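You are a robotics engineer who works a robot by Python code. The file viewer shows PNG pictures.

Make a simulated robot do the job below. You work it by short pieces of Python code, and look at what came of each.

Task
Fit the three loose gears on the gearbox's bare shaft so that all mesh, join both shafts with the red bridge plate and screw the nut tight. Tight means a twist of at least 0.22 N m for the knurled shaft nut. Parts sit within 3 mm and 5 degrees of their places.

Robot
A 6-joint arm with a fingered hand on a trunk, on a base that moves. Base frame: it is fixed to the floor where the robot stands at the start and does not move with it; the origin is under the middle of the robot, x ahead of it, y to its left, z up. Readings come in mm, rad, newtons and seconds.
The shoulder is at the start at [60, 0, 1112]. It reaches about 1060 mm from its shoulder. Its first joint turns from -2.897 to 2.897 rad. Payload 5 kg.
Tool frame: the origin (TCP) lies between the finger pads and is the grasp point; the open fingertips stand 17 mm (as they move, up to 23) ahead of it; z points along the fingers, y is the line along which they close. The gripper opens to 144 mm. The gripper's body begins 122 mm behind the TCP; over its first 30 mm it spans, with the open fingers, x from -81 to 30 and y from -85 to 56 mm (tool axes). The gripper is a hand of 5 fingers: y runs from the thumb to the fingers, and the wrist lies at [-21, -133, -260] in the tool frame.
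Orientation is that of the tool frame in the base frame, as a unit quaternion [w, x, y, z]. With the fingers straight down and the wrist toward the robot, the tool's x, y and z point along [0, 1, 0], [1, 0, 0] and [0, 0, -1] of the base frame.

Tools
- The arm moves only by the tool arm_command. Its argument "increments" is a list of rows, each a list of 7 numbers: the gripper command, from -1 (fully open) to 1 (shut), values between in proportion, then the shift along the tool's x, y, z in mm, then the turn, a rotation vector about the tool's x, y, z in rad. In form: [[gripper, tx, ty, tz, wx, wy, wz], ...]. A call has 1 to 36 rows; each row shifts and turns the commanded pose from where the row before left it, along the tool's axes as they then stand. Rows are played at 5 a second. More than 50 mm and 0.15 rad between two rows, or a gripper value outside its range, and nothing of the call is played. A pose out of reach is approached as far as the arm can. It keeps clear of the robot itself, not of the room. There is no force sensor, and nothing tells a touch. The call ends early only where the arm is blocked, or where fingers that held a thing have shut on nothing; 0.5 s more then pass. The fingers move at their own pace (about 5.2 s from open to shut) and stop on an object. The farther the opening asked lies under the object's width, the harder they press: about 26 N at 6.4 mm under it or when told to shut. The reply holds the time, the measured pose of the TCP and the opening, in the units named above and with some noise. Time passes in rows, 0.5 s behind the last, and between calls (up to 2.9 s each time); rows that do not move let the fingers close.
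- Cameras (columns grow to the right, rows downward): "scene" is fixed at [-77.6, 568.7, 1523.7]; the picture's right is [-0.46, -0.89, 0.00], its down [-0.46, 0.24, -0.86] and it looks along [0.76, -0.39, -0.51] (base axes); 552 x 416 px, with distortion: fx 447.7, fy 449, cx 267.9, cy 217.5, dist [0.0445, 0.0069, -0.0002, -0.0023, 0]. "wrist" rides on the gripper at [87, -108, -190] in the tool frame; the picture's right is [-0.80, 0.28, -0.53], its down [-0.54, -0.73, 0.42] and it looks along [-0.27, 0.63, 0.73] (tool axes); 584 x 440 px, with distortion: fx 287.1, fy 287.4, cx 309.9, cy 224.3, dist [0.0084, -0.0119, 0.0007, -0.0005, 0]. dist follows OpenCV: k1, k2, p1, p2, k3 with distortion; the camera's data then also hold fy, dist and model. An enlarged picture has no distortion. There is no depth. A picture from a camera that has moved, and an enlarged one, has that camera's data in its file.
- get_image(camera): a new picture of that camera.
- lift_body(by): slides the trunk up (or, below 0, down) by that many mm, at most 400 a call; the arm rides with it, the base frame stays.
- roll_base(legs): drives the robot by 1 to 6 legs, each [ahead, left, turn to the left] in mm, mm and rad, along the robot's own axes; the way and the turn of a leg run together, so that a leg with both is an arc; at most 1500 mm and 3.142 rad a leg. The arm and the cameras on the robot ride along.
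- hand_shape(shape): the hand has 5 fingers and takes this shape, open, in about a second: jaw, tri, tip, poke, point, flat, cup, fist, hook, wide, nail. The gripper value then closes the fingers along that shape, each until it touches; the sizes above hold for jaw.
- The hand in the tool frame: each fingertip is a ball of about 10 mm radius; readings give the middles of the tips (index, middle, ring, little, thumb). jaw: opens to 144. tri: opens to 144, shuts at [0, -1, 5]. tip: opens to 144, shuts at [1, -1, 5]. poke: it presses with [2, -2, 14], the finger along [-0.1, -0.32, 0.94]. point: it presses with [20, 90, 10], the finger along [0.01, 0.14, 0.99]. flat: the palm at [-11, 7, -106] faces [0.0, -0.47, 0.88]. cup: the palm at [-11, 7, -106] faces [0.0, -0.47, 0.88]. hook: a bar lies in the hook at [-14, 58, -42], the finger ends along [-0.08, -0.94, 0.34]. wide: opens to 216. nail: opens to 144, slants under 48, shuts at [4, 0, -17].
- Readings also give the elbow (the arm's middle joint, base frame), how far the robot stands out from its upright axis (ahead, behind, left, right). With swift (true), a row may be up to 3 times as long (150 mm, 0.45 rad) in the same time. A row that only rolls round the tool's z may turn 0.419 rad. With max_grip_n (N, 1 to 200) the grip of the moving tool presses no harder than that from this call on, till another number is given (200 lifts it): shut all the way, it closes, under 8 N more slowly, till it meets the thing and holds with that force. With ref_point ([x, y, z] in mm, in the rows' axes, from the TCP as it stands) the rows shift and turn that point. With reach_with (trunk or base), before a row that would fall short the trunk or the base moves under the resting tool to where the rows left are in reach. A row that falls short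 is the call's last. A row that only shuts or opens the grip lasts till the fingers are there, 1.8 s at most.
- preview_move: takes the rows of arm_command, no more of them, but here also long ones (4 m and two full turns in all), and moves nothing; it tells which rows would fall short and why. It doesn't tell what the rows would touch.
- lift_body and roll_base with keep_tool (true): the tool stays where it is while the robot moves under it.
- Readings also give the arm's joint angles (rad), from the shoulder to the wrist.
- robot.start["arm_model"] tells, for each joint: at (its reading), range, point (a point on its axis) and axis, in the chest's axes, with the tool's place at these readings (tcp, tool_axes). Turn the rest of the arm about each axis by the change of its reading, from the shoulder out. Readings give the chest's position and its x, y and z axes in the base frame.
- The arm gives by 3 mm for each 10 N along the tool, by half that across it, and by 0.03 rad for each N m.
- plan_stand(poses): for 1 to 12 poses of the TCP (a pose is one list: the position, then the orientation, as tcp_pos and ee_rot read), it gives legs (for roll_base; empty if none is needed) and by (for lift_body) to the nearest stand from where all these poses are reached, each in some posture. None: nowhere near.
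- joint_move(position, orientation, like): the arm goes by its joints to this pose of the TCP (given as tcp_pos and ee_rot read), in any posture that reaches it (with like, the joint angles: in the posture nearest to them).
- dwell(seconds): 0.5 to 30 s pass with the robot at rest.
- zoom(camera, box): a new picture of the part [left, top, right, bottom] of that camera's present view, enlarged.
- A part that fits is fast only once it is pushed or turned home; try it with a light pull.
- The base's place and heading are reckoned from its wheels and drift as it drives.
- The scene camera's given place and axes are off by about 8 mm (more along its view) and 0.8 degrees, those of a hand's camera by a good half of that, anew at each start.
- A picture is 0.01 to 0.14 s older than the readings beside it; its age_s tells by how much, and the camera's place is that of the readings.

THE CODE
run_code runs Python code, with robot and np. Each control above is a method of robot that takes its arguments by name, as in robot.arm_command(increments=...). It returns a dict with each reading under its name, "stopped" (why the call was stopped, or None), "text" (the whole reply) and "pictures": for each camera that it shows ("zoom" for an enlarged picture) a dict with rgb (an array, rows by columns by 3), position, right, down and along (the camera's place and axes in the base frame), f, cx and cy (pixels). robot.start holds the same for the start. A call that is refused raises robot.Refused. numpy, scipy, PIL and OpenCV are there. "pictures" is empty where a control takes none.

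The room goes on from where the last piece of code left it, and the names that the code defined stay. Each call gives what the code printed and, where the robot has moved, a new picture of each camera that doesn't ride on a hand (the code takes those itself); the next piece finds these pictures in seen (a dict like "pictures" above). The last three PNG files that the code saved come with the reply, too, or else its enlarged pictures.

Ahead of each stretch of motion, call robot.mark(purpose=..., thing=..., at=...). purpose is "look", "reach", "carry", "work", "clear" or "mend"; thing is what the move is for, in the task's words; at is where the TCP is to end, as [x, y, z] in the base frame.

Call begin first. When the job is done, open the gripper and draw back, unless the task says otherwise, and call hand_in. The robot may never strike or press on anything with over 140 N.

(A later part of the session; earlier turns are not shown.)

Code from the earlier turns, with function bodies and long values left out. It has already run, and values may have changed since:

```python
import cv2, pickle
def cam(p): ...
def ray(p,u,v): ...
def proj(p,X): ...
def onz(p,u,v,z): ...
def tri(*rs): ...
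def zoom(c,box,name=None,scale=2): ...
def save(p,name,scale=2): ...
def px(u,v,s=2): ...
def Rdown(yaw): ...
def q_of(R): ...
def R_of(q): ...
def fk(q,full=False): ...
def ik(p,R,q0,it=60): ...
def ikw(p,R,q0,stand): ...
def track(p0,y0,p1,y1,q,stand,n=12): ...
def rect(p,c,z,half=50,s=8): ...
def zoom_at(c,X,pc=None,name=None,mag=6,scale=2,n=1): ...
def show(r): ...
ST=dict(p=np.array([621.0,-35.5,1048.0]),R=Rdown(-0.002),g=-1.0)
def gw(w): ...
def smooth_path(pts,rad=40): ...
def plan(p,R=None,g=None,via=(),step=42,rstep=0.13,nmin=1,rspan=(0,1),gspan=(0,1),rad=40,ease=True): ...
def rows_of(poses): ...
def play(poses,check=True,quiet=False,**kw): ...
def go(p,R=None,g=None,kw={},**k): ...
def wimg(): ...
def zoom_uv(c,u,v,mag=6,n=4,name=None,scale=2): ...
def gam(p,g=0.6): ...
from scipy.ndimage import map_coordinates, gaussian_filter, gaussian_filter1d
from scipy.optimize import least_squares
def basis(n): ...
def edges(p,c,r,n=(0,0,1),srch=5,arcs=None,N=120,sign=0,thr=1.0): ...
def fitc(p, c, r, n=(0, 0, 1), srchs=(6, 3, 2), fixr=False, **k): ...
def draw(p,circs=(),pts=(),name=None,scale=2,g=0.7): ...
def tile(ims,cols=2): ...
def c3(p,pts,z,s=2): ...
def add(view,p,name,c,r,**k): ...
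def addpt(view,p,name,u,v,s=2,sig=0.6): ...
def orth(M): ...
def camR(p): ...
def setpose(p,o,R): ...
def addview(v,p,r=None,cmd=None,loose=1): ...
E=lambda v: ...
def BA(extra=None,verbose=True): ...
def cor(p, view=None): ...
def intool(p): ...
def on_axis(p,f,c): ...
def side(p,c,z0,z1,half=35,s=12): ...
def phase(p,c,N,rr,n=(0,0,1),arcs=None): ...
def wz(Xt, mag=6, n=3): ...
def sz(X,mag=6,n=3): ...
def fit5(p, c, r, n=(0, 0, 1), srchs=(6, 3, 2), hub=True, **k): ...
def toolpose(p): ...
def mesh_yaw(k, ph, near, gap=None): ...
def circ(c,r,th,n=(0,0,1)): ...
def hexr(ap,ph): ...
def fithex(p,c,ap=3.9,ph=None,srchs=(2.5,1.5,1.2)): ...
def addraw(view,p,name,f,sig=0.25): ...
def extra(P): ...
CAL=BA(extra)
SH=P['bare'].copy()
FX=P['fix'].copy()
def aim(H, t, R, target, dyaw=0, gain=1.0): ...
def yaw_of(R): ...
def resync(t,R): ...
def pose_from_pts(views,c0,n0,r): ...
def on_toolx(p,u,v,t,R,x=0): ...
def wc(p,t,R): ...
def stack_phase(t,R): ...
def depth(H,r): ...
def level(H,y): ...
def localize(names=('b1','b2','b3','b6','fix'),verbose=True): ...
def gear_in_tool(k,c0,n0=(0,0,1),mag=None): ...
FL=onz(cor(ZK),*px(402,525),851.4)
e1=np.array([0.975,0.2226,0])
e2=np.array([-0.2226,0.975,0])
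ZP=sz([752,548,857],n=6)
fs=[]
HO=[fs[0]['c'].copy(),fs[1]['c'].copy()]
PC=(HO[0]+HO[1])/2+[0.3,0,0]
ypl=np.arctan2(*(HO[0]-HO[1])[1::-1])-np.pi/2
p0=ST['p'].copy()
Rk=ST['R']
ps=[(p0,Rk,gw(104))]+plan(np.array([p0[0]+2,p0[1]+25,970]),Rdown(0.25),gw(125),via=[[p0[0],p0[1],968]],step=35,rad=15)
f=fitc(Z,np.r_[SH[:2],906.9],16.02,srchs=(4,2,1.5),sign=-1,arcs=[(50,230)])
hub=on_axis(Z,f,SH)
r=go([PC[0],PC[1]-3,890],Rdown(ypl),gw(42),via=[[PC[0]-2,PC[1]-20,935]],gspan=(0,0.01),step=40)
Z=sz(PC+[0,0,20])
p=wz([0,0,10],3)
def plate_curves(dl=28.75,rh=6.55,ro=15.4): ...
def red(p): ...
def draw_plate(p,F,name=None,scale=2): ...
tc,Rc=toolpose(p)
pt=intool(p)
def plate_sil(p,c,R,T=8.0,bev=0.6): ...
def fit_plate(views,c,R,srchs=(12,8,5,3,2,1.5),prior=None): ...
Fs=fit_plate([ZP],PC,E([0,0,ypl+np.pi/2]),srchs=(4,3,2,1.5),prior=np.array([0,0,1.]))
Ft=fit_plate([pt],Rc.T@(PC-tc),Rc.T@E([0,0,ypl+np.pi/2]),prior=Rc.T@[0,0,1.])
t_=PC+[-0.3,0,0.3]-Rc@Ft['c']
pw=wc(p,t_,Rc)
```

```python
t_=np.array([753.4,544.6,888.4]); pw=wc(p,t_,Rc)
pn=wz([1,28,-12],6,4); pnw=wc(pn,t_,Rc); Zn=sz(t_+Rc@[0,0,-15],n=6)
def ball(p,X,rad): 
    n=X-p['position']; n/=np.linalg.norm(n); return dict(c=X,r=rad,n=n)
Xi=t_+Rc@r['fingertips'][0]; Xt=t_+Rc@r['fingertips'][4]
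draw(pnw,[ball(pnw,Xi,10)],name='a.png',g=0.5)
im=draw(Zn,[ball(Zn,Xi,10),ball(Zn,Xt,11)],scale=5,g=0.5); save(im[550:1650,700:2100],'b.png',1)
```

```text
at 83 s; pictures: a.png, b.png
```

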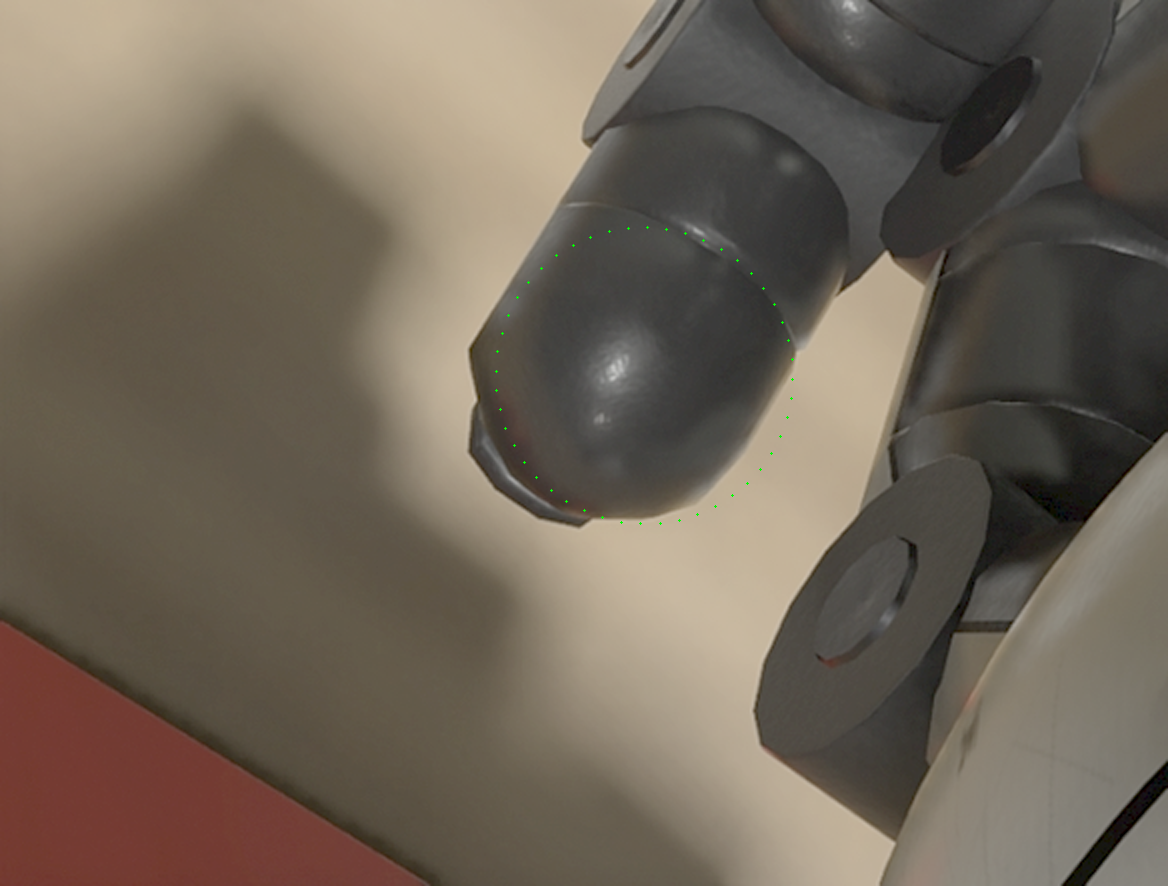

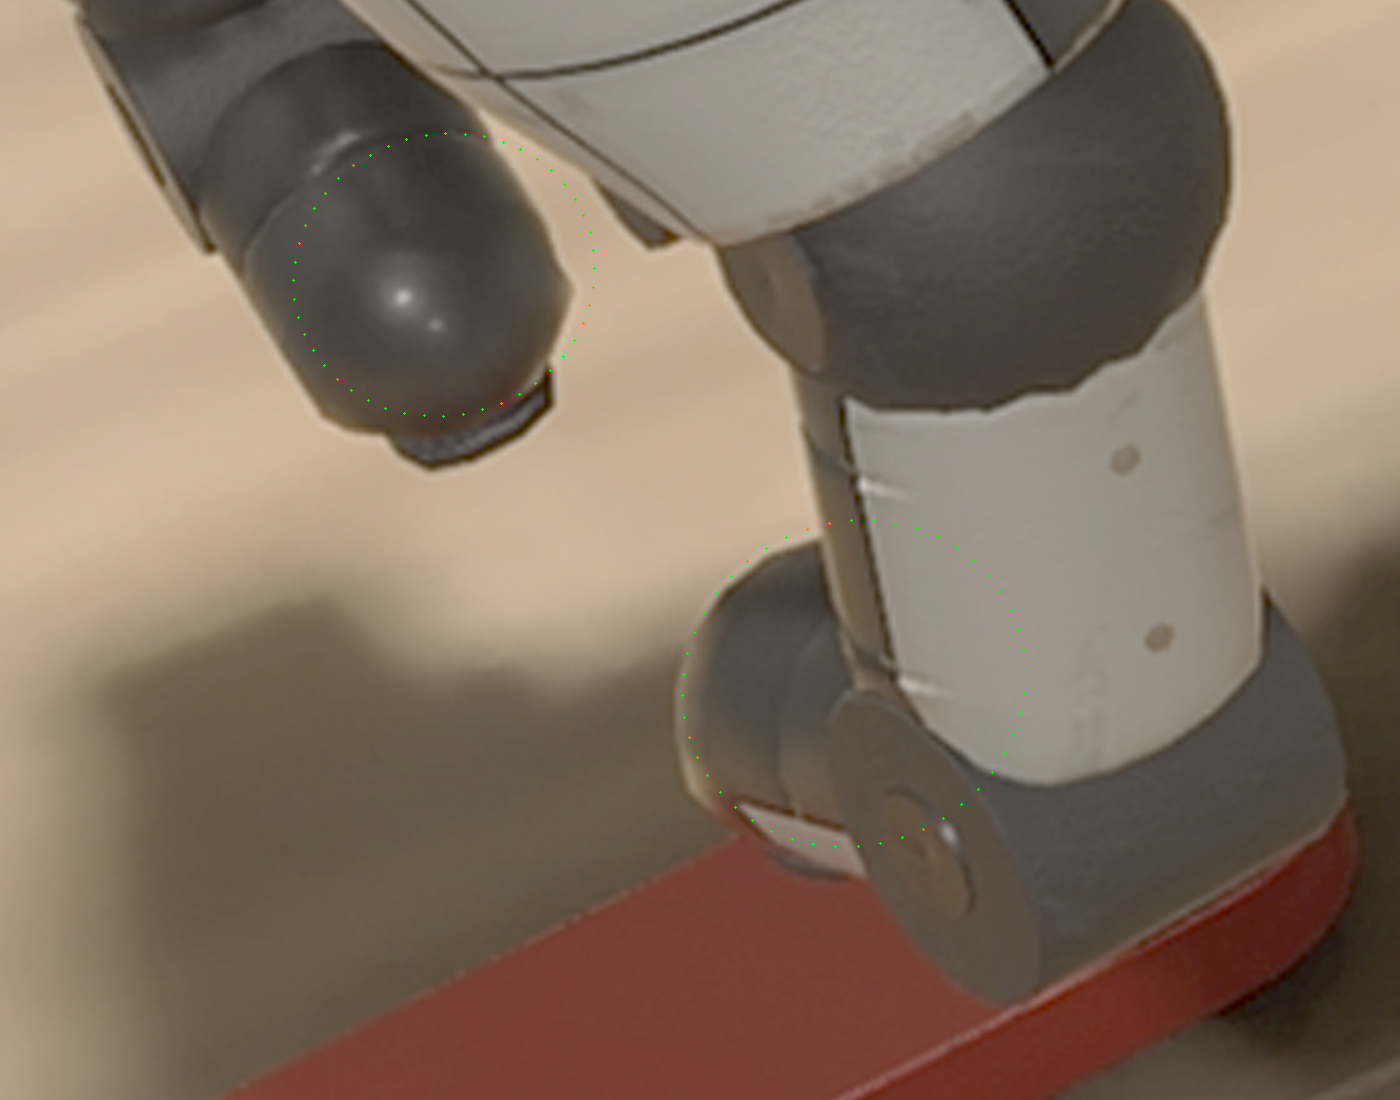

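```python
cin=Rc.T@(PC+[-0.3,0,0.3]-t_); print(cin)
Rp=Rdown(ypl)@E([-0.005,0,0])
tp=ST['p']+Rdown(ypl)@(cin-[2.7,-1.5,-14.2])
robot.mark(purpose='reach',thing='red bridge plate',at=tp.tolist())
r=go(tp,Rp,via=[tp+[0,0,20]],step=12,rad=10)
def plate_in_tool(c0,R0,prior=None,mag=2.8):
    p=wz(c0,mag); pt=intool(p); F=fit_plate([pt],c0,R0,prior=prior); F['p']=p; F['pt']=pt; F['n']=-F['R'][:,2]
    print('plate in tool',F['c'],'axis',F['R'][:,0],'n',F['n'],round(F['res'],2),F['N']); return F
F=plate_in_tool([2.7,-1.5,-14.2],Ft['R'],prior=np.array([0,0,-1.])); draw_plate(F['pt'],F,'a.png'); print(toolpose(F['p'])[0])
Z=sz(PC); save(gam(Z,.5),'c.png')
```

```text
[ 3.737  0.823 28.704]
7 rows; cmd [755.078 547.111 847.096] err [ 0.422  0.389 -0.996] [-0.001  0.002 -0.   ]
{'time_s': 85.1, 'tcp_pos': [755.5, 547.5, 846.1], 'ee_rot': [0.001, 0.591, 0.807, 0.001], 'width': 41.2, 'stopped': None}
  tips [[1.4, 30.4, -15.4], [-12.6, -5.3, -67.3], [-34.8, -9.7, -79.4], [-52.4, -10.7, -87.7], [2.4, -32.5, -18.4]]
  q [-0.623, 0.365, 0.0, 1.812, -0.632, 0.445, 0.628] chest [147.4, 181.4, 991.3]
plate in tool [  2.887  -3.59  -15.417] axis [ 1.    -0.007 -0.   ] n [0. 0. 1.] 0.47 [72]
[755.754 546.357 847.142]
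at 85 s; pictures: scene, a.png, c.png
```

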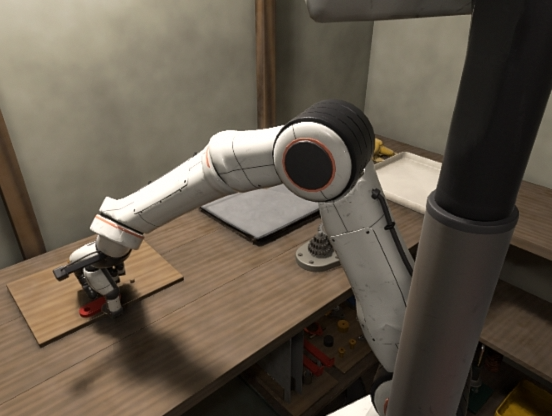

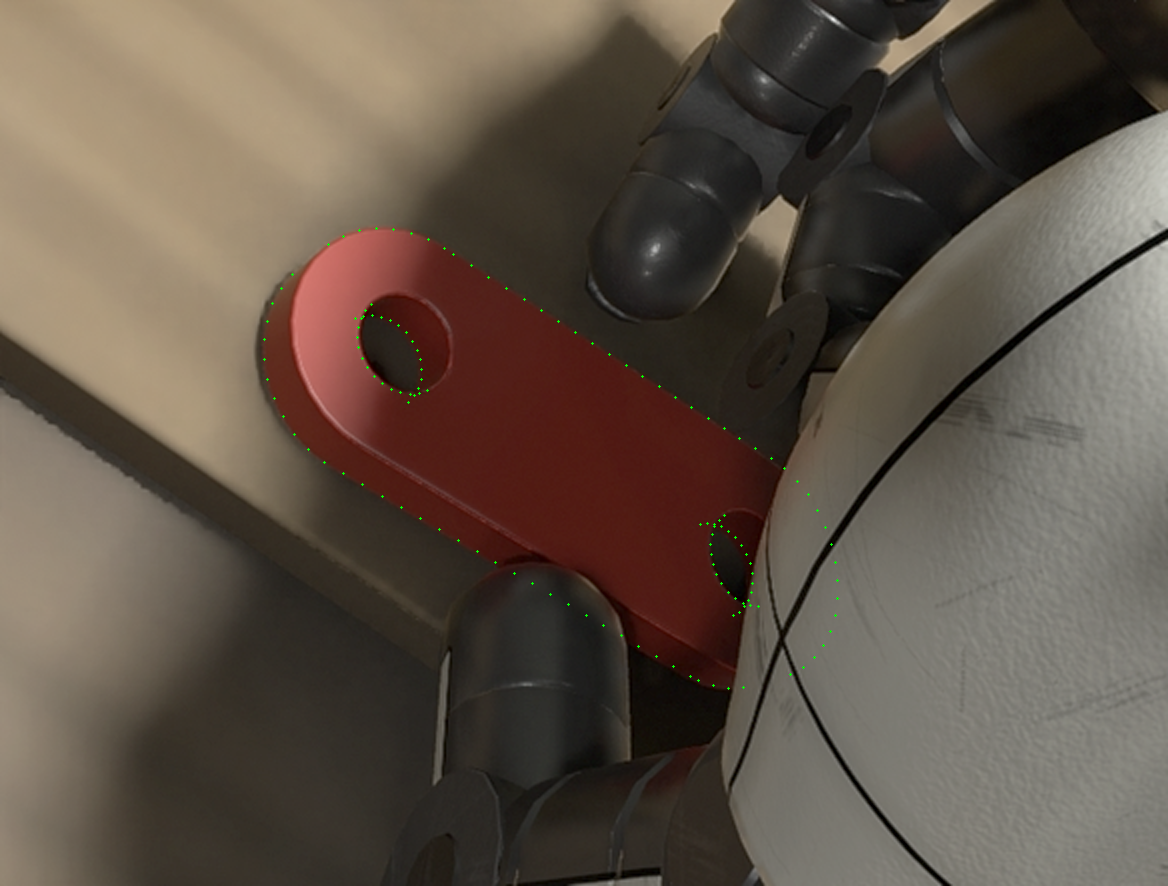

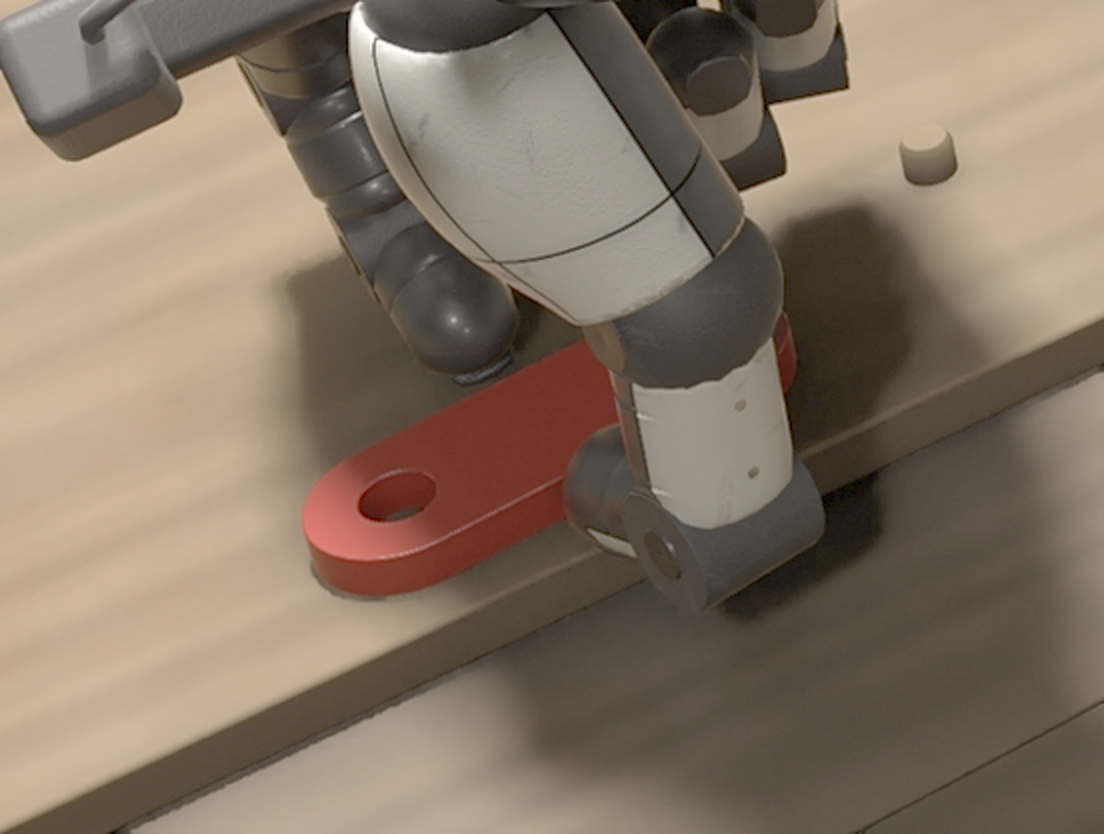

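```python
pn2=wz([1,28,-12],6,4)
a=gam(pn,.5); b=gam(pn2,.5); o=np.dstack([a[...,1],b[...,1],b[...,1]])
p3=wz([0,0,10],3); a2=gam(p,.5); b2=gam(p3,.5); o2=np.dstack([a2[...,1],b2[...,1],b2[...,1]])
save(tile([a,b,o,o2]),'a.png',1.3)
```

```text
at 85 s; pictures: a.png
```

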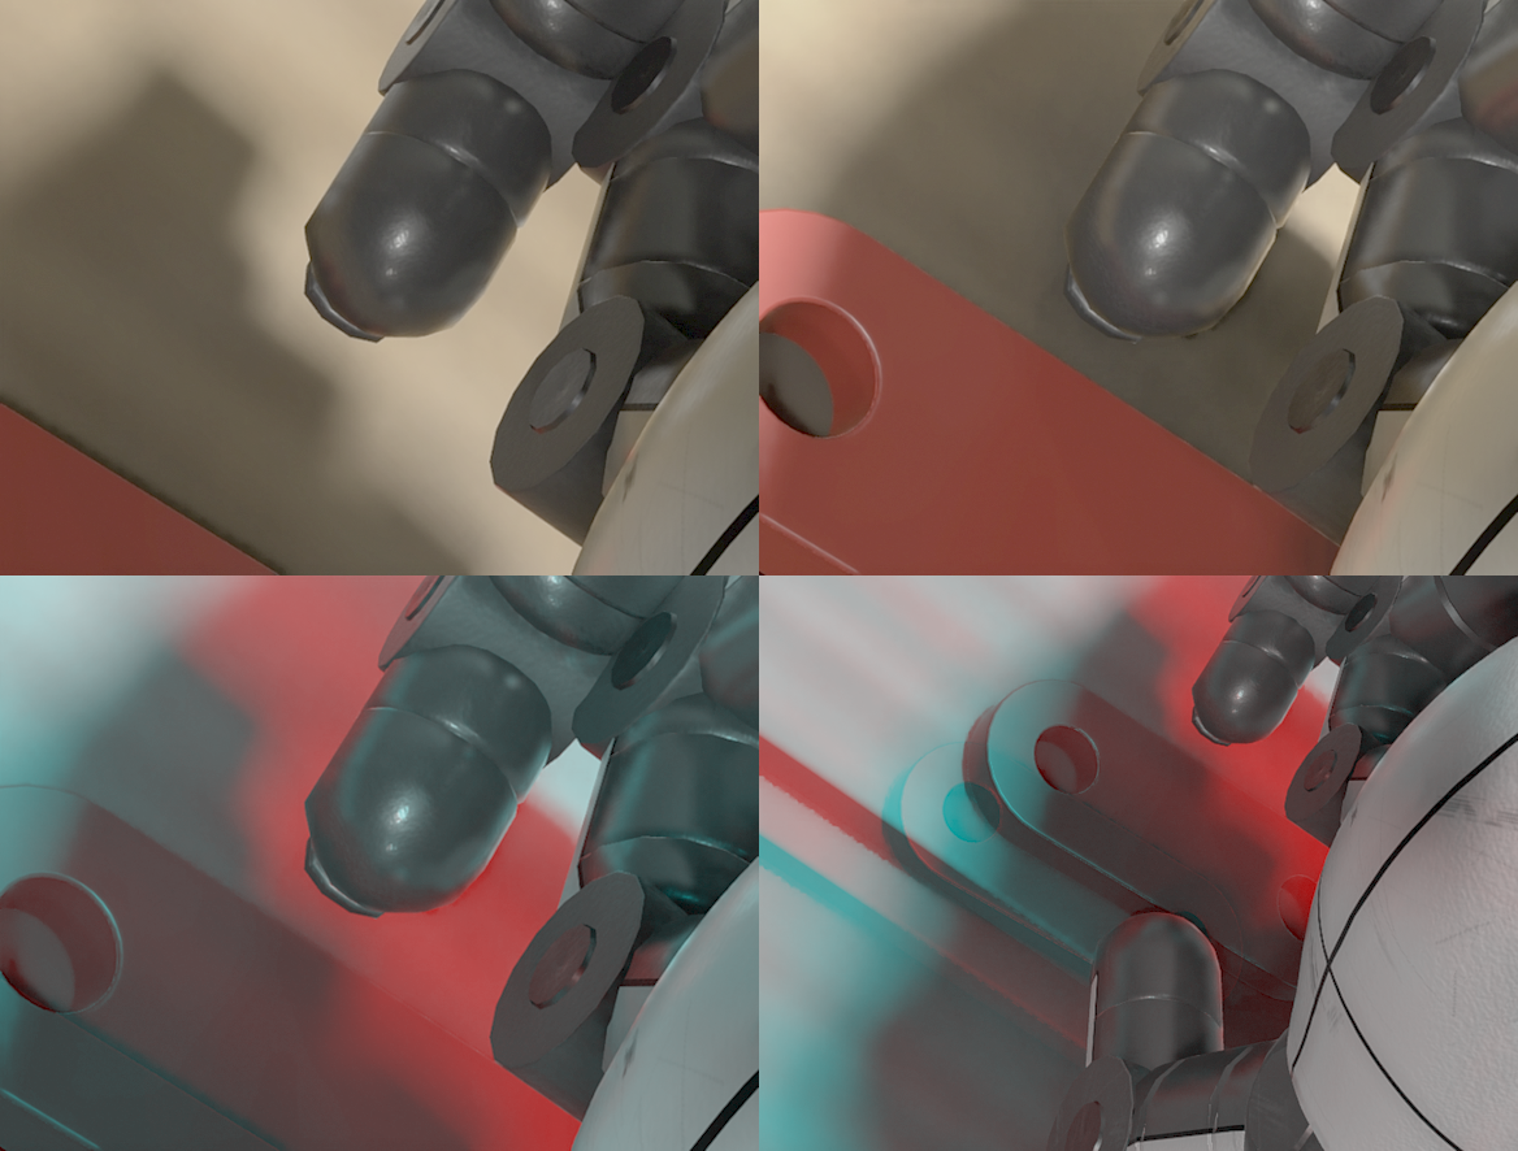

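```python
q=tp+Rdown(ypl)@[0,-0.3,0.9]
r=play([(q,Rp,gw(42)),(q,Rp,1.0),(q,Rp,1.0)],max_grip_n=5)
F=plate_in_tool([2.5,-1,-14.5],F['R']); im1=draw_plate(F['pt'],F,scale=1.3)
assert not r['stopped'] and 22<r['width']<33
robot.mark(purpose='carry',thing='red bridge plate',at=[(SH[0]+FX[0])/2,(SH[1]+FX[1])/2-2,903])
r=go(q+[0,0,28],step=8)
F=plate_in_tool(F['c'],F['R']); im2=draw_plate(F['pt'],F,scale=1.3); save(tile([im1,im2]),'a.png',1)
Z=sz(PC+[0,0,20]); save(gam(Z,.5),'c.png')
```

```text
3 rows; cmd [754.792 547.02  846.196] err [ 0.208 -1.52  -1.196] [-0.001  0.002 -0.003]
{'time_s': 87.0, 'tcp_pos': [755.0, 545.5, 845.0], 'ee_rot': [0.001, 0.592, 0.806, 0.001], 'width': 26.7, 'stopped': None}
  tips [[4.2, 22.3, -16.8], [-11.8, -4.8, -77.7], [-35.1, -8.8, -87.9], [-51.8, -8.9, -96.2], [2.8, -26.9, -18.2]]
  q [-0.623, 0.365, 0.0, 1.813, -0.635, 0.443, 0.632] chest [147.3, 181.4, 991.3]
plate in tool [  4.357  -4.874 -18.158] axis [ 0.999 -0.023 -0.035] n [ 0.034 -0.061  0.998] 0.18 [60]
6 rows; cmd [754.792 547.02  874.196] err [ 0.708 -0.72  -0.396] [-0.001  0.002 -0.003]
{'time_s': 88.5, 'tcp_pos': [755.5, 546.3, 873.8], 'ee_rot': [0.001, 0.592, 0.806, 0.001], 'width': 12.3, 'stopped': 'stopped in row 6: the held thing left the tool; the commanded pose is now the measured one'}
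  tips [[4.3, 14.3, -16.2], [-11.8, -6.3, -68.3], [-35.3, -9.3, -80.2], [-50.6, -11.6, -87.9], [2.9, -18.8, -16.9]]
  q [-0.623, 0.332, 0.0, 1.787, -0.585, 0.506, 0.545] chest [147.4, 181.4, 991.3]
STOPPED time_s: 88.5
tcp_pos: [755.5, 546.3, 873.8]
ee_rot: [0.001, 0.592, 0.806, 0.001]
width: 12.3
shape: nail
fingertips: [[4.3, 14.3, -16.2], [-11.8, -6.3, -68.3], [-35.3, -9.3, -80.2], [-50.6, -11.6, -87.9], [2.9, -18.8, -16.9]]
joint angles: [-0.623, 0.332, 0.0, 1.787, -0.585, 0.506, 0.545]
elbow: [331.8, 269.6, 1315.3]
joints allow a turn about the tool's z of: [2.094, 0.0]
trunk travel left (down, up): [-401.0, 189.0]
robot x, y, heading: [150.1, 178.9, -0.003]
stands out: [679.0, 319.0, 431.0, 319.0]
chest position: [147.4, 181.4, 991.3]
chest axes: [[1.0, -0.002, -0.0009], [0.002, 1.0, -0.0013], [0.0009, 0.0013, 1.0]]
stopped in row 6: the held thing left the tool; the commanded pose is now the measured one
plate in tool [  4.504  -8.085 -18.665] axis [ 0.992 -0.123 -0.04 ] n [ 0.028 -0.095  0.995] 0.29 [9]
at 89 s; pictures: scene, a.png, c.png
```

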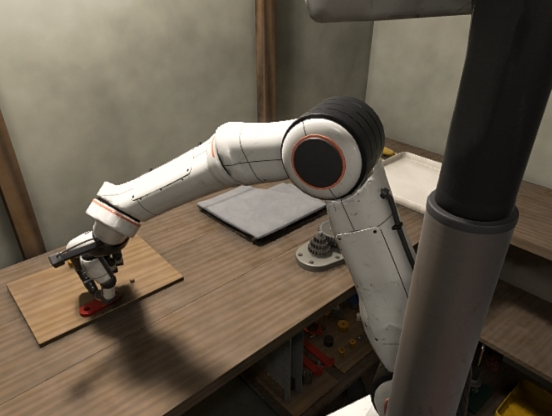

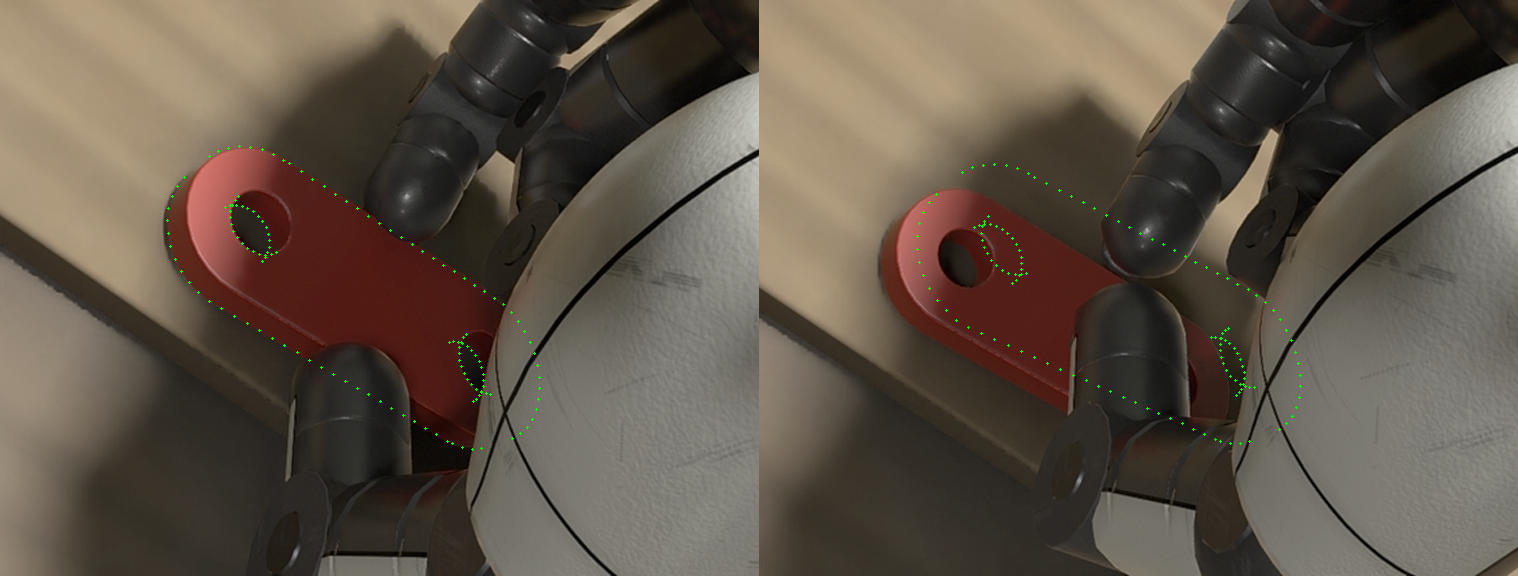

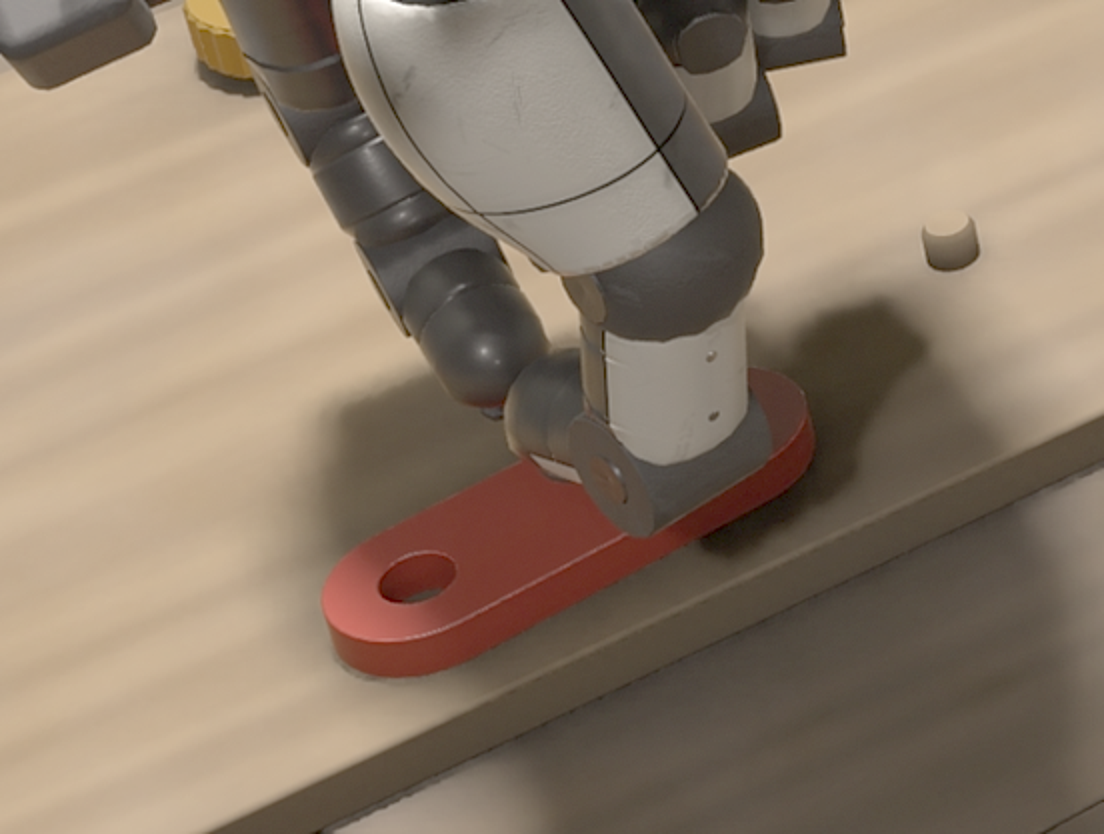

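```python
Zh=sz(PC+[0,0,20],n=6)
X,e=tri(ray(Zh,*px(645,450)),ray(pw,*px(507,850))); print('thumb knuckle',Rc.T@(X-t_),e)
X,e=tri(ray(Zh,*px(338,160)),ray(pw,*px(760,12))); print('index knuckle',Rc.T@(X-t_),e)
def resync_stop(r):
    pv=robot.preview_move(increments=[[ST['g'],0,0,0,0,0,0]]); ft=np.array(pv['fingertips at the last pose, as now bent (base frame)'])
    tc,Rc=toolpose(wimg()); tprev=(ft-(Rc@np.array(r['fingertips']).T).T).mean(0); print(tc,r['tcp_pos'],tprev)
    ST['p']=np.mean([tc,r['tcp_pos'],tprev],0); ST['R']=Rc; return ST['p'].copy(),Rc
t2,R2=resync_stop(r)
F=plate_in_tool(R2.T@(PC+[1,0,0]-t2),R2.T@E([0,0,ypl+np.pi/2]),prior=R2.T@[0,0,1.]); draw_plate(F['pt'],F,'a.png',1.5)
print(t2+R2@F['c'],R2@F['R'][:,0])
Fs2=fit_plate([Zh],PC+[1,0,0],E([0,0,ypl+np.pi/2]),srchs=(6,4,3,2,1.5),prior=np.array([0,0,1.])); print(Fs2['c'],Fs2['R'][:,0],Fs2['res'],Fs2['N'])
o=Zh['position']; print('on z',o+(Fs2['c']-o)*(859.7-o[2])/(Fs2['c'][2]-o[2]), o+(Fs['c']-o)*(859.7-o[2])/(Fs['c'][2]-o[2]))
for u,v in ((300,797),(700,607),(1050,441)): X=onz(Zh,*px(u,v),851.6); print('edge a',(X-FL)@e1,(X-FL)@e2)
```

```text
thumb knuckle [ 10.605 -62.33  -26.581] [0.676905154756519, 0.6769051547564942]
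index knuckle [ 10.893  53.341 -23.395] [0.18965453936706209, 0.1896545393670271]
[755.96 548.84 871.96] [755.5, 546.3, 873.8] [755.208 546.922 872.757]
plate in tool [ 2.401 -2.161 11.851] axis [ 1.    -0.023  0.001] n [-0.001 -0.005  1.   ] 0.27 [53]
[752.825 549.021 860.98 ] [-0.325  0.946 -0.   ]
[748.832 548.322 863.151] [-0.32   0.947  0.   ] 0.19559751375428852 [56]
on z [753.191 548.24  859.7  ] [752.653 548.478 859.7  ]
edge a -2.2209095013008224 -70.33338816549751
edge a -1.4380558150120124 -141.55668167770003
edge a -0.7592484228718233 -209.0929707124839
at 89 s; pictures: scene, a.png
```

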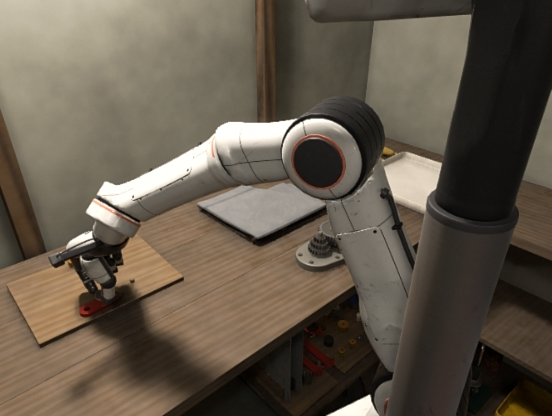

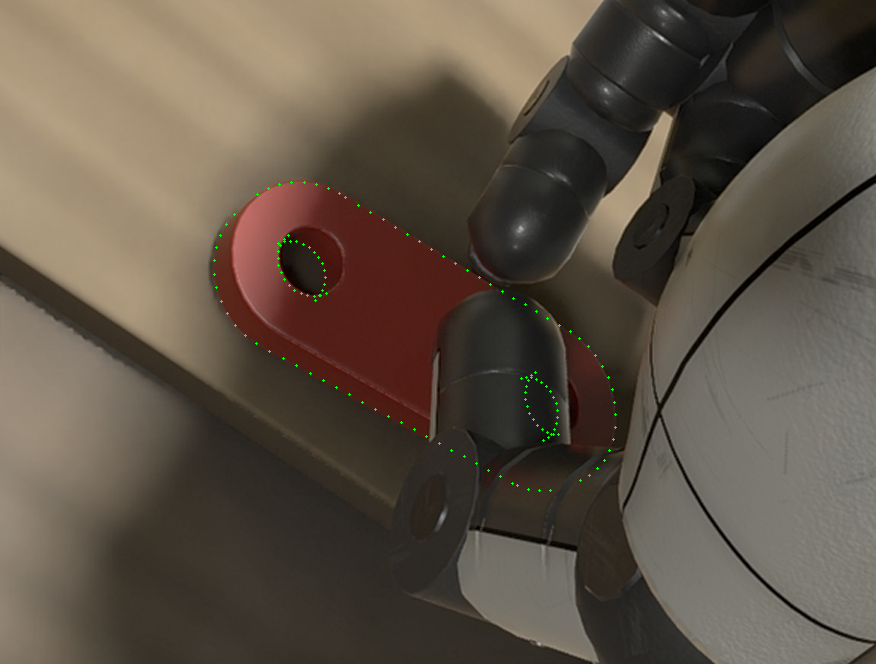

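```python
e1=np.array([0.9742,0.2256,0]); e2=np.array([-0.2256,0.9742,0])
PC2=np.array([753.1,548.6,859.7]); ypl=0.328
Rp=Rdown(ypl)@E([-0.015,0,0]); cpl=np.array([3.5,-1.8,-15.3])
tp=PC2-Rp@cpl; print(tp)
robot.mark(purpose='mend',thing='red bridge plate',at=tp.tolist())
mid=np.r_[tp[:2],ST['p'][2]-4]
ps=plan(mid,Rp,gw(43),nmin=5,gspan=(0,0.01)); ps+=[(tp+[0,0,d],Rp,gw(43)) for d in (19,13,8,4,1.2,0)]
r=play(ps); assert not r['stopped']
r=play([(tp,Rp,gw(25))],max_grip_n=4)
F=plate_in_tool(cpl,np.diag([1,-1,-1.]),prior=Rp.T@[0,0,1.]); draw_plate(F['pt'],F,'a.png'); print(toolpose(F['p'])[0])
```

```text
[756.149 545.94  844.429]
11 rows; cmd [756.149 545.94  844.429] err [ 1.851 -0.34   4.671] [ 0.003 -0.009 -0.004]
{'time_s': 91.4, 'tcp_pos': [758.0, 545.6, 849.1], 'ee_rot': [0.007, 0.584, 0.812, 0.01], 'width': 42.1, 'stopped': None}
  tips [[2.4, 31.0, -17.6], [-12.4, -5.1, -66.9], [-35.7, -9.7, -79.0], [-50.6, -11.6, -87.9], [1.4, -32.9, -18.4]]
  q [-0.62, 0.358, 0.0, 1.826, -0.644, 0.412, 0.639] chest [147.1, 181.2, 991.3]
1 rows; cmd [756.149 545.94  844.429] err [ 1.251 -0.64   3.571] [ 0.003 -0.006 -0.003]
{'time_s': 92.9, 'tcp_pos': [757.4, 545.3, 848.0], 'ee_rot': [0.006, 0.583, 0.812, 0.009], 'width': 25.0, 'stopped': None}
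  tips [[2.9, 21.7, -16.1], [-12.2, -5.0, -70.0], [-34.9, -10.4, -80.1], [-51.0, -10.5, -90.5], [2.9, -23.8, -17.4]]
  q [-0.62, 0.358, 0.0, 1.826, -0.639, 0.414, 0.634] chest [147.2, 181.4, 991.3]
numpy/_core/fromnumeric.py:3860: RuntimeWarning: Mean of empty slice.
  return _methods._mean(a, axis=axis, dtype=dtype,
numpy/_core/_methods.py:144: RuntimeWarning: invalid value encountered in scalar divide
  ret = ret.dtype.type(ret / rcount)
plate in tool [  3.5  -1.8 -15.3] axis [ 1. -0. -0.] n [ 0.    -0.015  1.   ] nan [0]
[756.555 546.708 847.446]
at 93 s; pictures: scene, a.png
```

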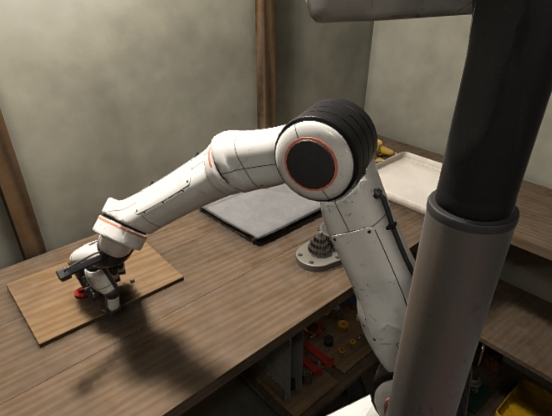

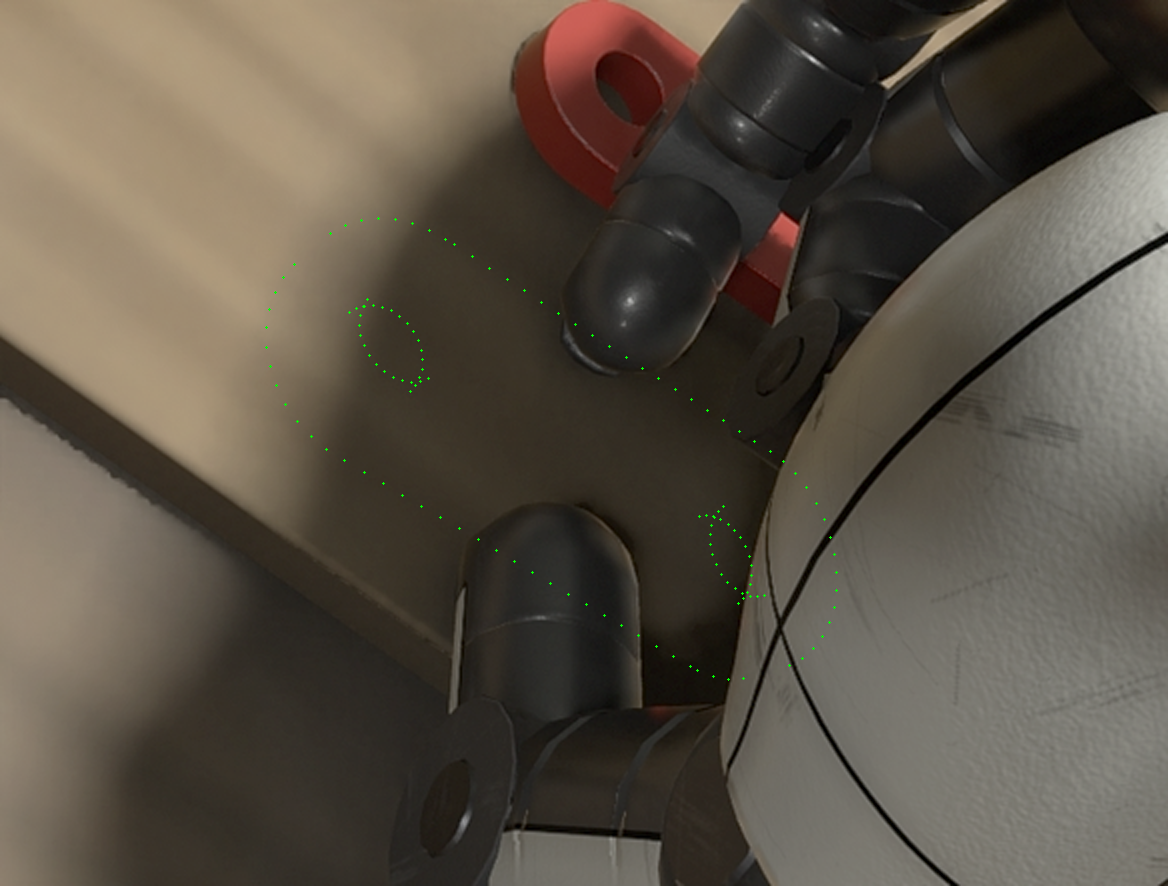

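```python
up=tp+[28,9,55]
robot.mark(purpose='mend',thing='red bridge plate',at=up.tolist())
r=go(up,via=[tp+[0,0,45]],step=22,rad=20); assert not r['stopped']
r=robot.hand_shape(shape='tri'); show(r); ST['g']=-1.0
W7=wimg(); save(W7,'a.png'); Z=sz([805,565,860]); save(gam(Z),'c.png')
```

```text
6 rows; cmd [784.149 554.94  899.429] err [-0.449 -1.44   0.571] [-0.003  0.003 -0.004]
{'time_s': 94.6, 'tcp_pos': [783.7, 553.5, 900.0], 'ee_rot': [0.004, 0.584, 0.812, 0.004], 'width': 24.9, 'stopped': None}
  tips [[2.4, 22.8, -15.3], [-12.4, -5.6, -66.9], [-34.9, -10.5, -79.1], [-52.0, -10.8, -88.3], [2.9, -23.8, -17.4]]
  q [-0.602, 0.368, 0.0, 1.667, -0.508, 0.571, 0.396] chest [147.5, 181.5, 991.3]
{'time_s': 95.5, 'tcp_pos': [784.0, 553.2, 899.6], 'ee_rot': [0.005, 0.584, 0.812, 0.005], 'width': 131.9, 'stopped': None}
  tips [[10.9, 78.3, 4.7], [-12.5, 70.4, 6.4], [-34.9, -10.5, -79.1], [-52.0, -10.8, -88.3], [1.0, -80.0, 4.6]]
  q [-0.602, 0.368, 0.0, 1.669, -0.508, 0.567, 0.398] chest [147.5, 181.5, 991.3]
at 96 s; pictures: scene, a.png, c.png
```

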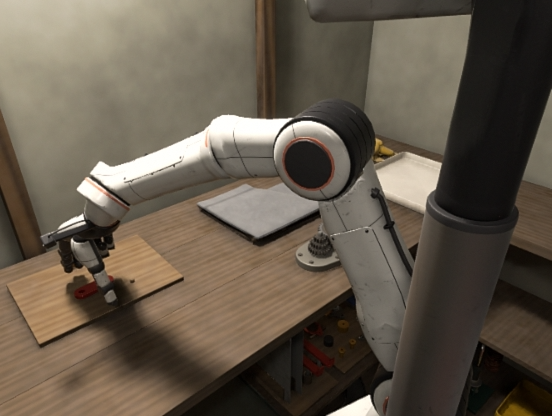

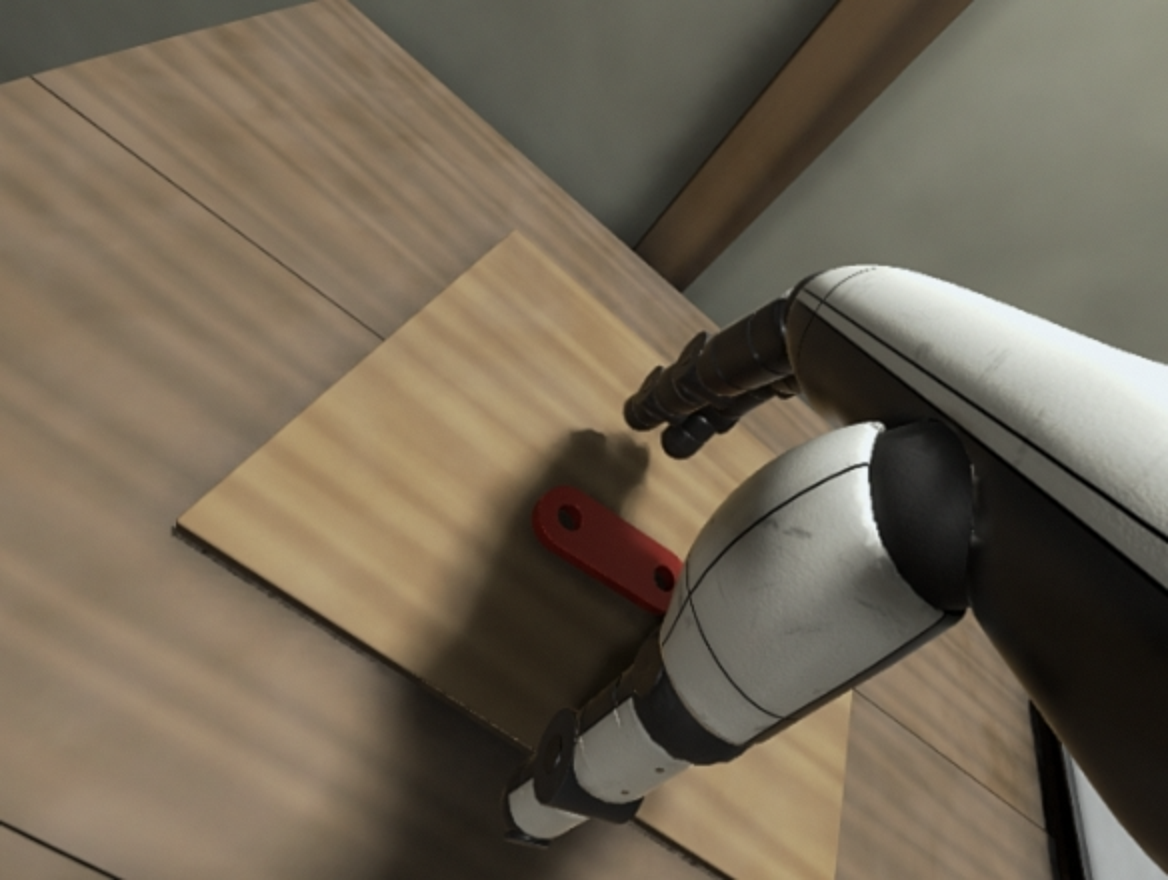

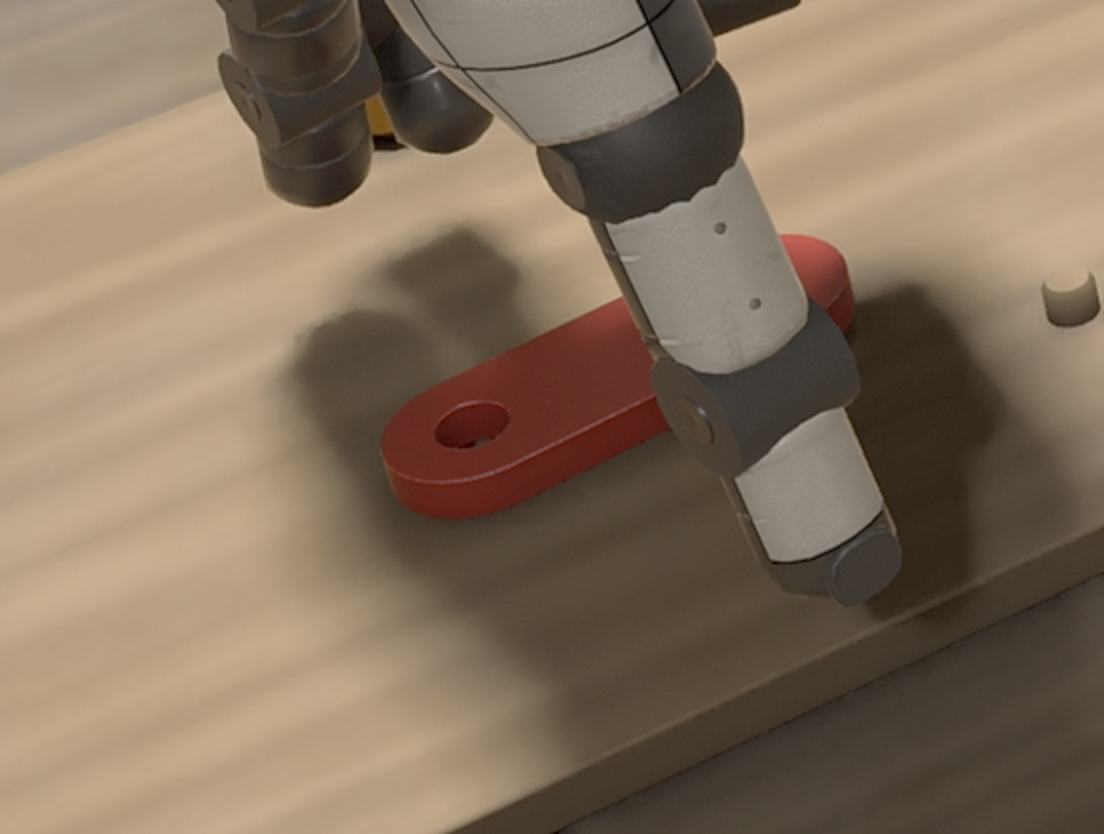

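```python
q7=cor(W7); h1=onz(q7,*px(572,515),859.7); h2=onz(q7,*px(666,576),859.7); print(h1,h2,np.linalg.norm(h1-h2))
t2,R2=toolpose(W7); ya=np.arctan2(*(h1-h2)[1::-1])
F=plate_in_tool(R2.T@((h1+h2)/2-t2),R2.T@E([0,0,ya]),prior=R2.T@[0,0,1.],mag=3.6); draw_plate(F['pt'],F,'a.png',1.5)
tm=np.mean([t2,[783.7,553.5,900.0],[784.0,553.2,899.6]],0); print(t2,tm)
cw=tm+R2@F['c']; oc=tm+R2@CAL['mp']; PC2=oc+(cw-oc)*(859.9-oc[2])/(cw[2]-oc[2]); ax=R2@F['R'][:,0]; ypl=np.arctan2(ax[1],ax[0])-np.pi/2; print(cw,PC2,ypl)
f=fitc(Z,onz(Z,*px(473,424),859.4),6.55,srchs=(4,2)); print('scene hole',f['c'],f['r'],'wrist hole',PC2+ax*28.75)
assert np.linalg.norm((f['c']-PC2-ax*28.75)[:2])<2.5
Rp=Rdown(ypl)@E([-0.015,0,0]); off=tm-ST['p']
tp=np.r_[PC2[:2],871.0]-Rdown(ypl)@[-11,0,0]-off
robot.mark(purpose='mend',thing='red bridge plate',at=tp.tolist())
r=go(tp+[0,0,5],Rp,gw(46),nmin=17,gspan=(0,0.01),via=[tp+[0,0,22]],rad=10)
F=plate_in_tool([-11,0,16],np.diag([1,-1,-1.]),prior=Rp.T@[0,0,1.]); draw_plate(F['pt'],F,'b.png'); print(toolpose(F['p'])[0])
Z=sz(PC2+[0,0,10]); save(gam(Z,.5),'c.png')
```

```text
[811.136 578.189 859.7  ] [828.894 523.203 859.7  ] 57.78299314796452
plate in tool [-14.436  30.006  38.566] axis [ 1.     0.015 -0.001] n [ 0.001 -0.015  1.   ] 0.14 [80]
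[784.406 554.401 898.562] [784.035 553.7   899.387]
[817.657 549.805 861.302] [818.719 549.489 859.9  ] 0.3111290558256741
scene hole [809.916 578.021 859.4  ] 6.413635454318395 wrist hole [809.918 576.859 859.9  ]
17 rows; cmd [815.465 561.201 876.041] err [ 0.435 -1.201  0.759] [ 0.004 -0.002 -0.005]
{'time_s': 102.3, 'tcp_pos': [815.9, 560.0, 876.8], 'ee_rot': [0.004, 0.591, 0.807, 0.008], 'width': 47.0, 'stopped': None}
  tips [[12.2, 33.2, 5.1], [-11.8, 33.3, 5.5], [-34.5, -9.7, -78.5], [-52.2, -12.0, -86.1], [0.4, -34.9, 4.2]]
  q [-0.583, 0.469, 0.0, 1.58, -0.506, 0.552, 0.408] chest [147.6, 181.5, 991.3]
plate in tool [-10.728  -1.782  15.088] axis [ 1.    -0.005 -0.   ] n [ 0.    -0.015  1.   ] 0.11 [64]
[815.604 560.565 876.759]
at 102 s; pictures: scene, a.png, b.png, c.png
```

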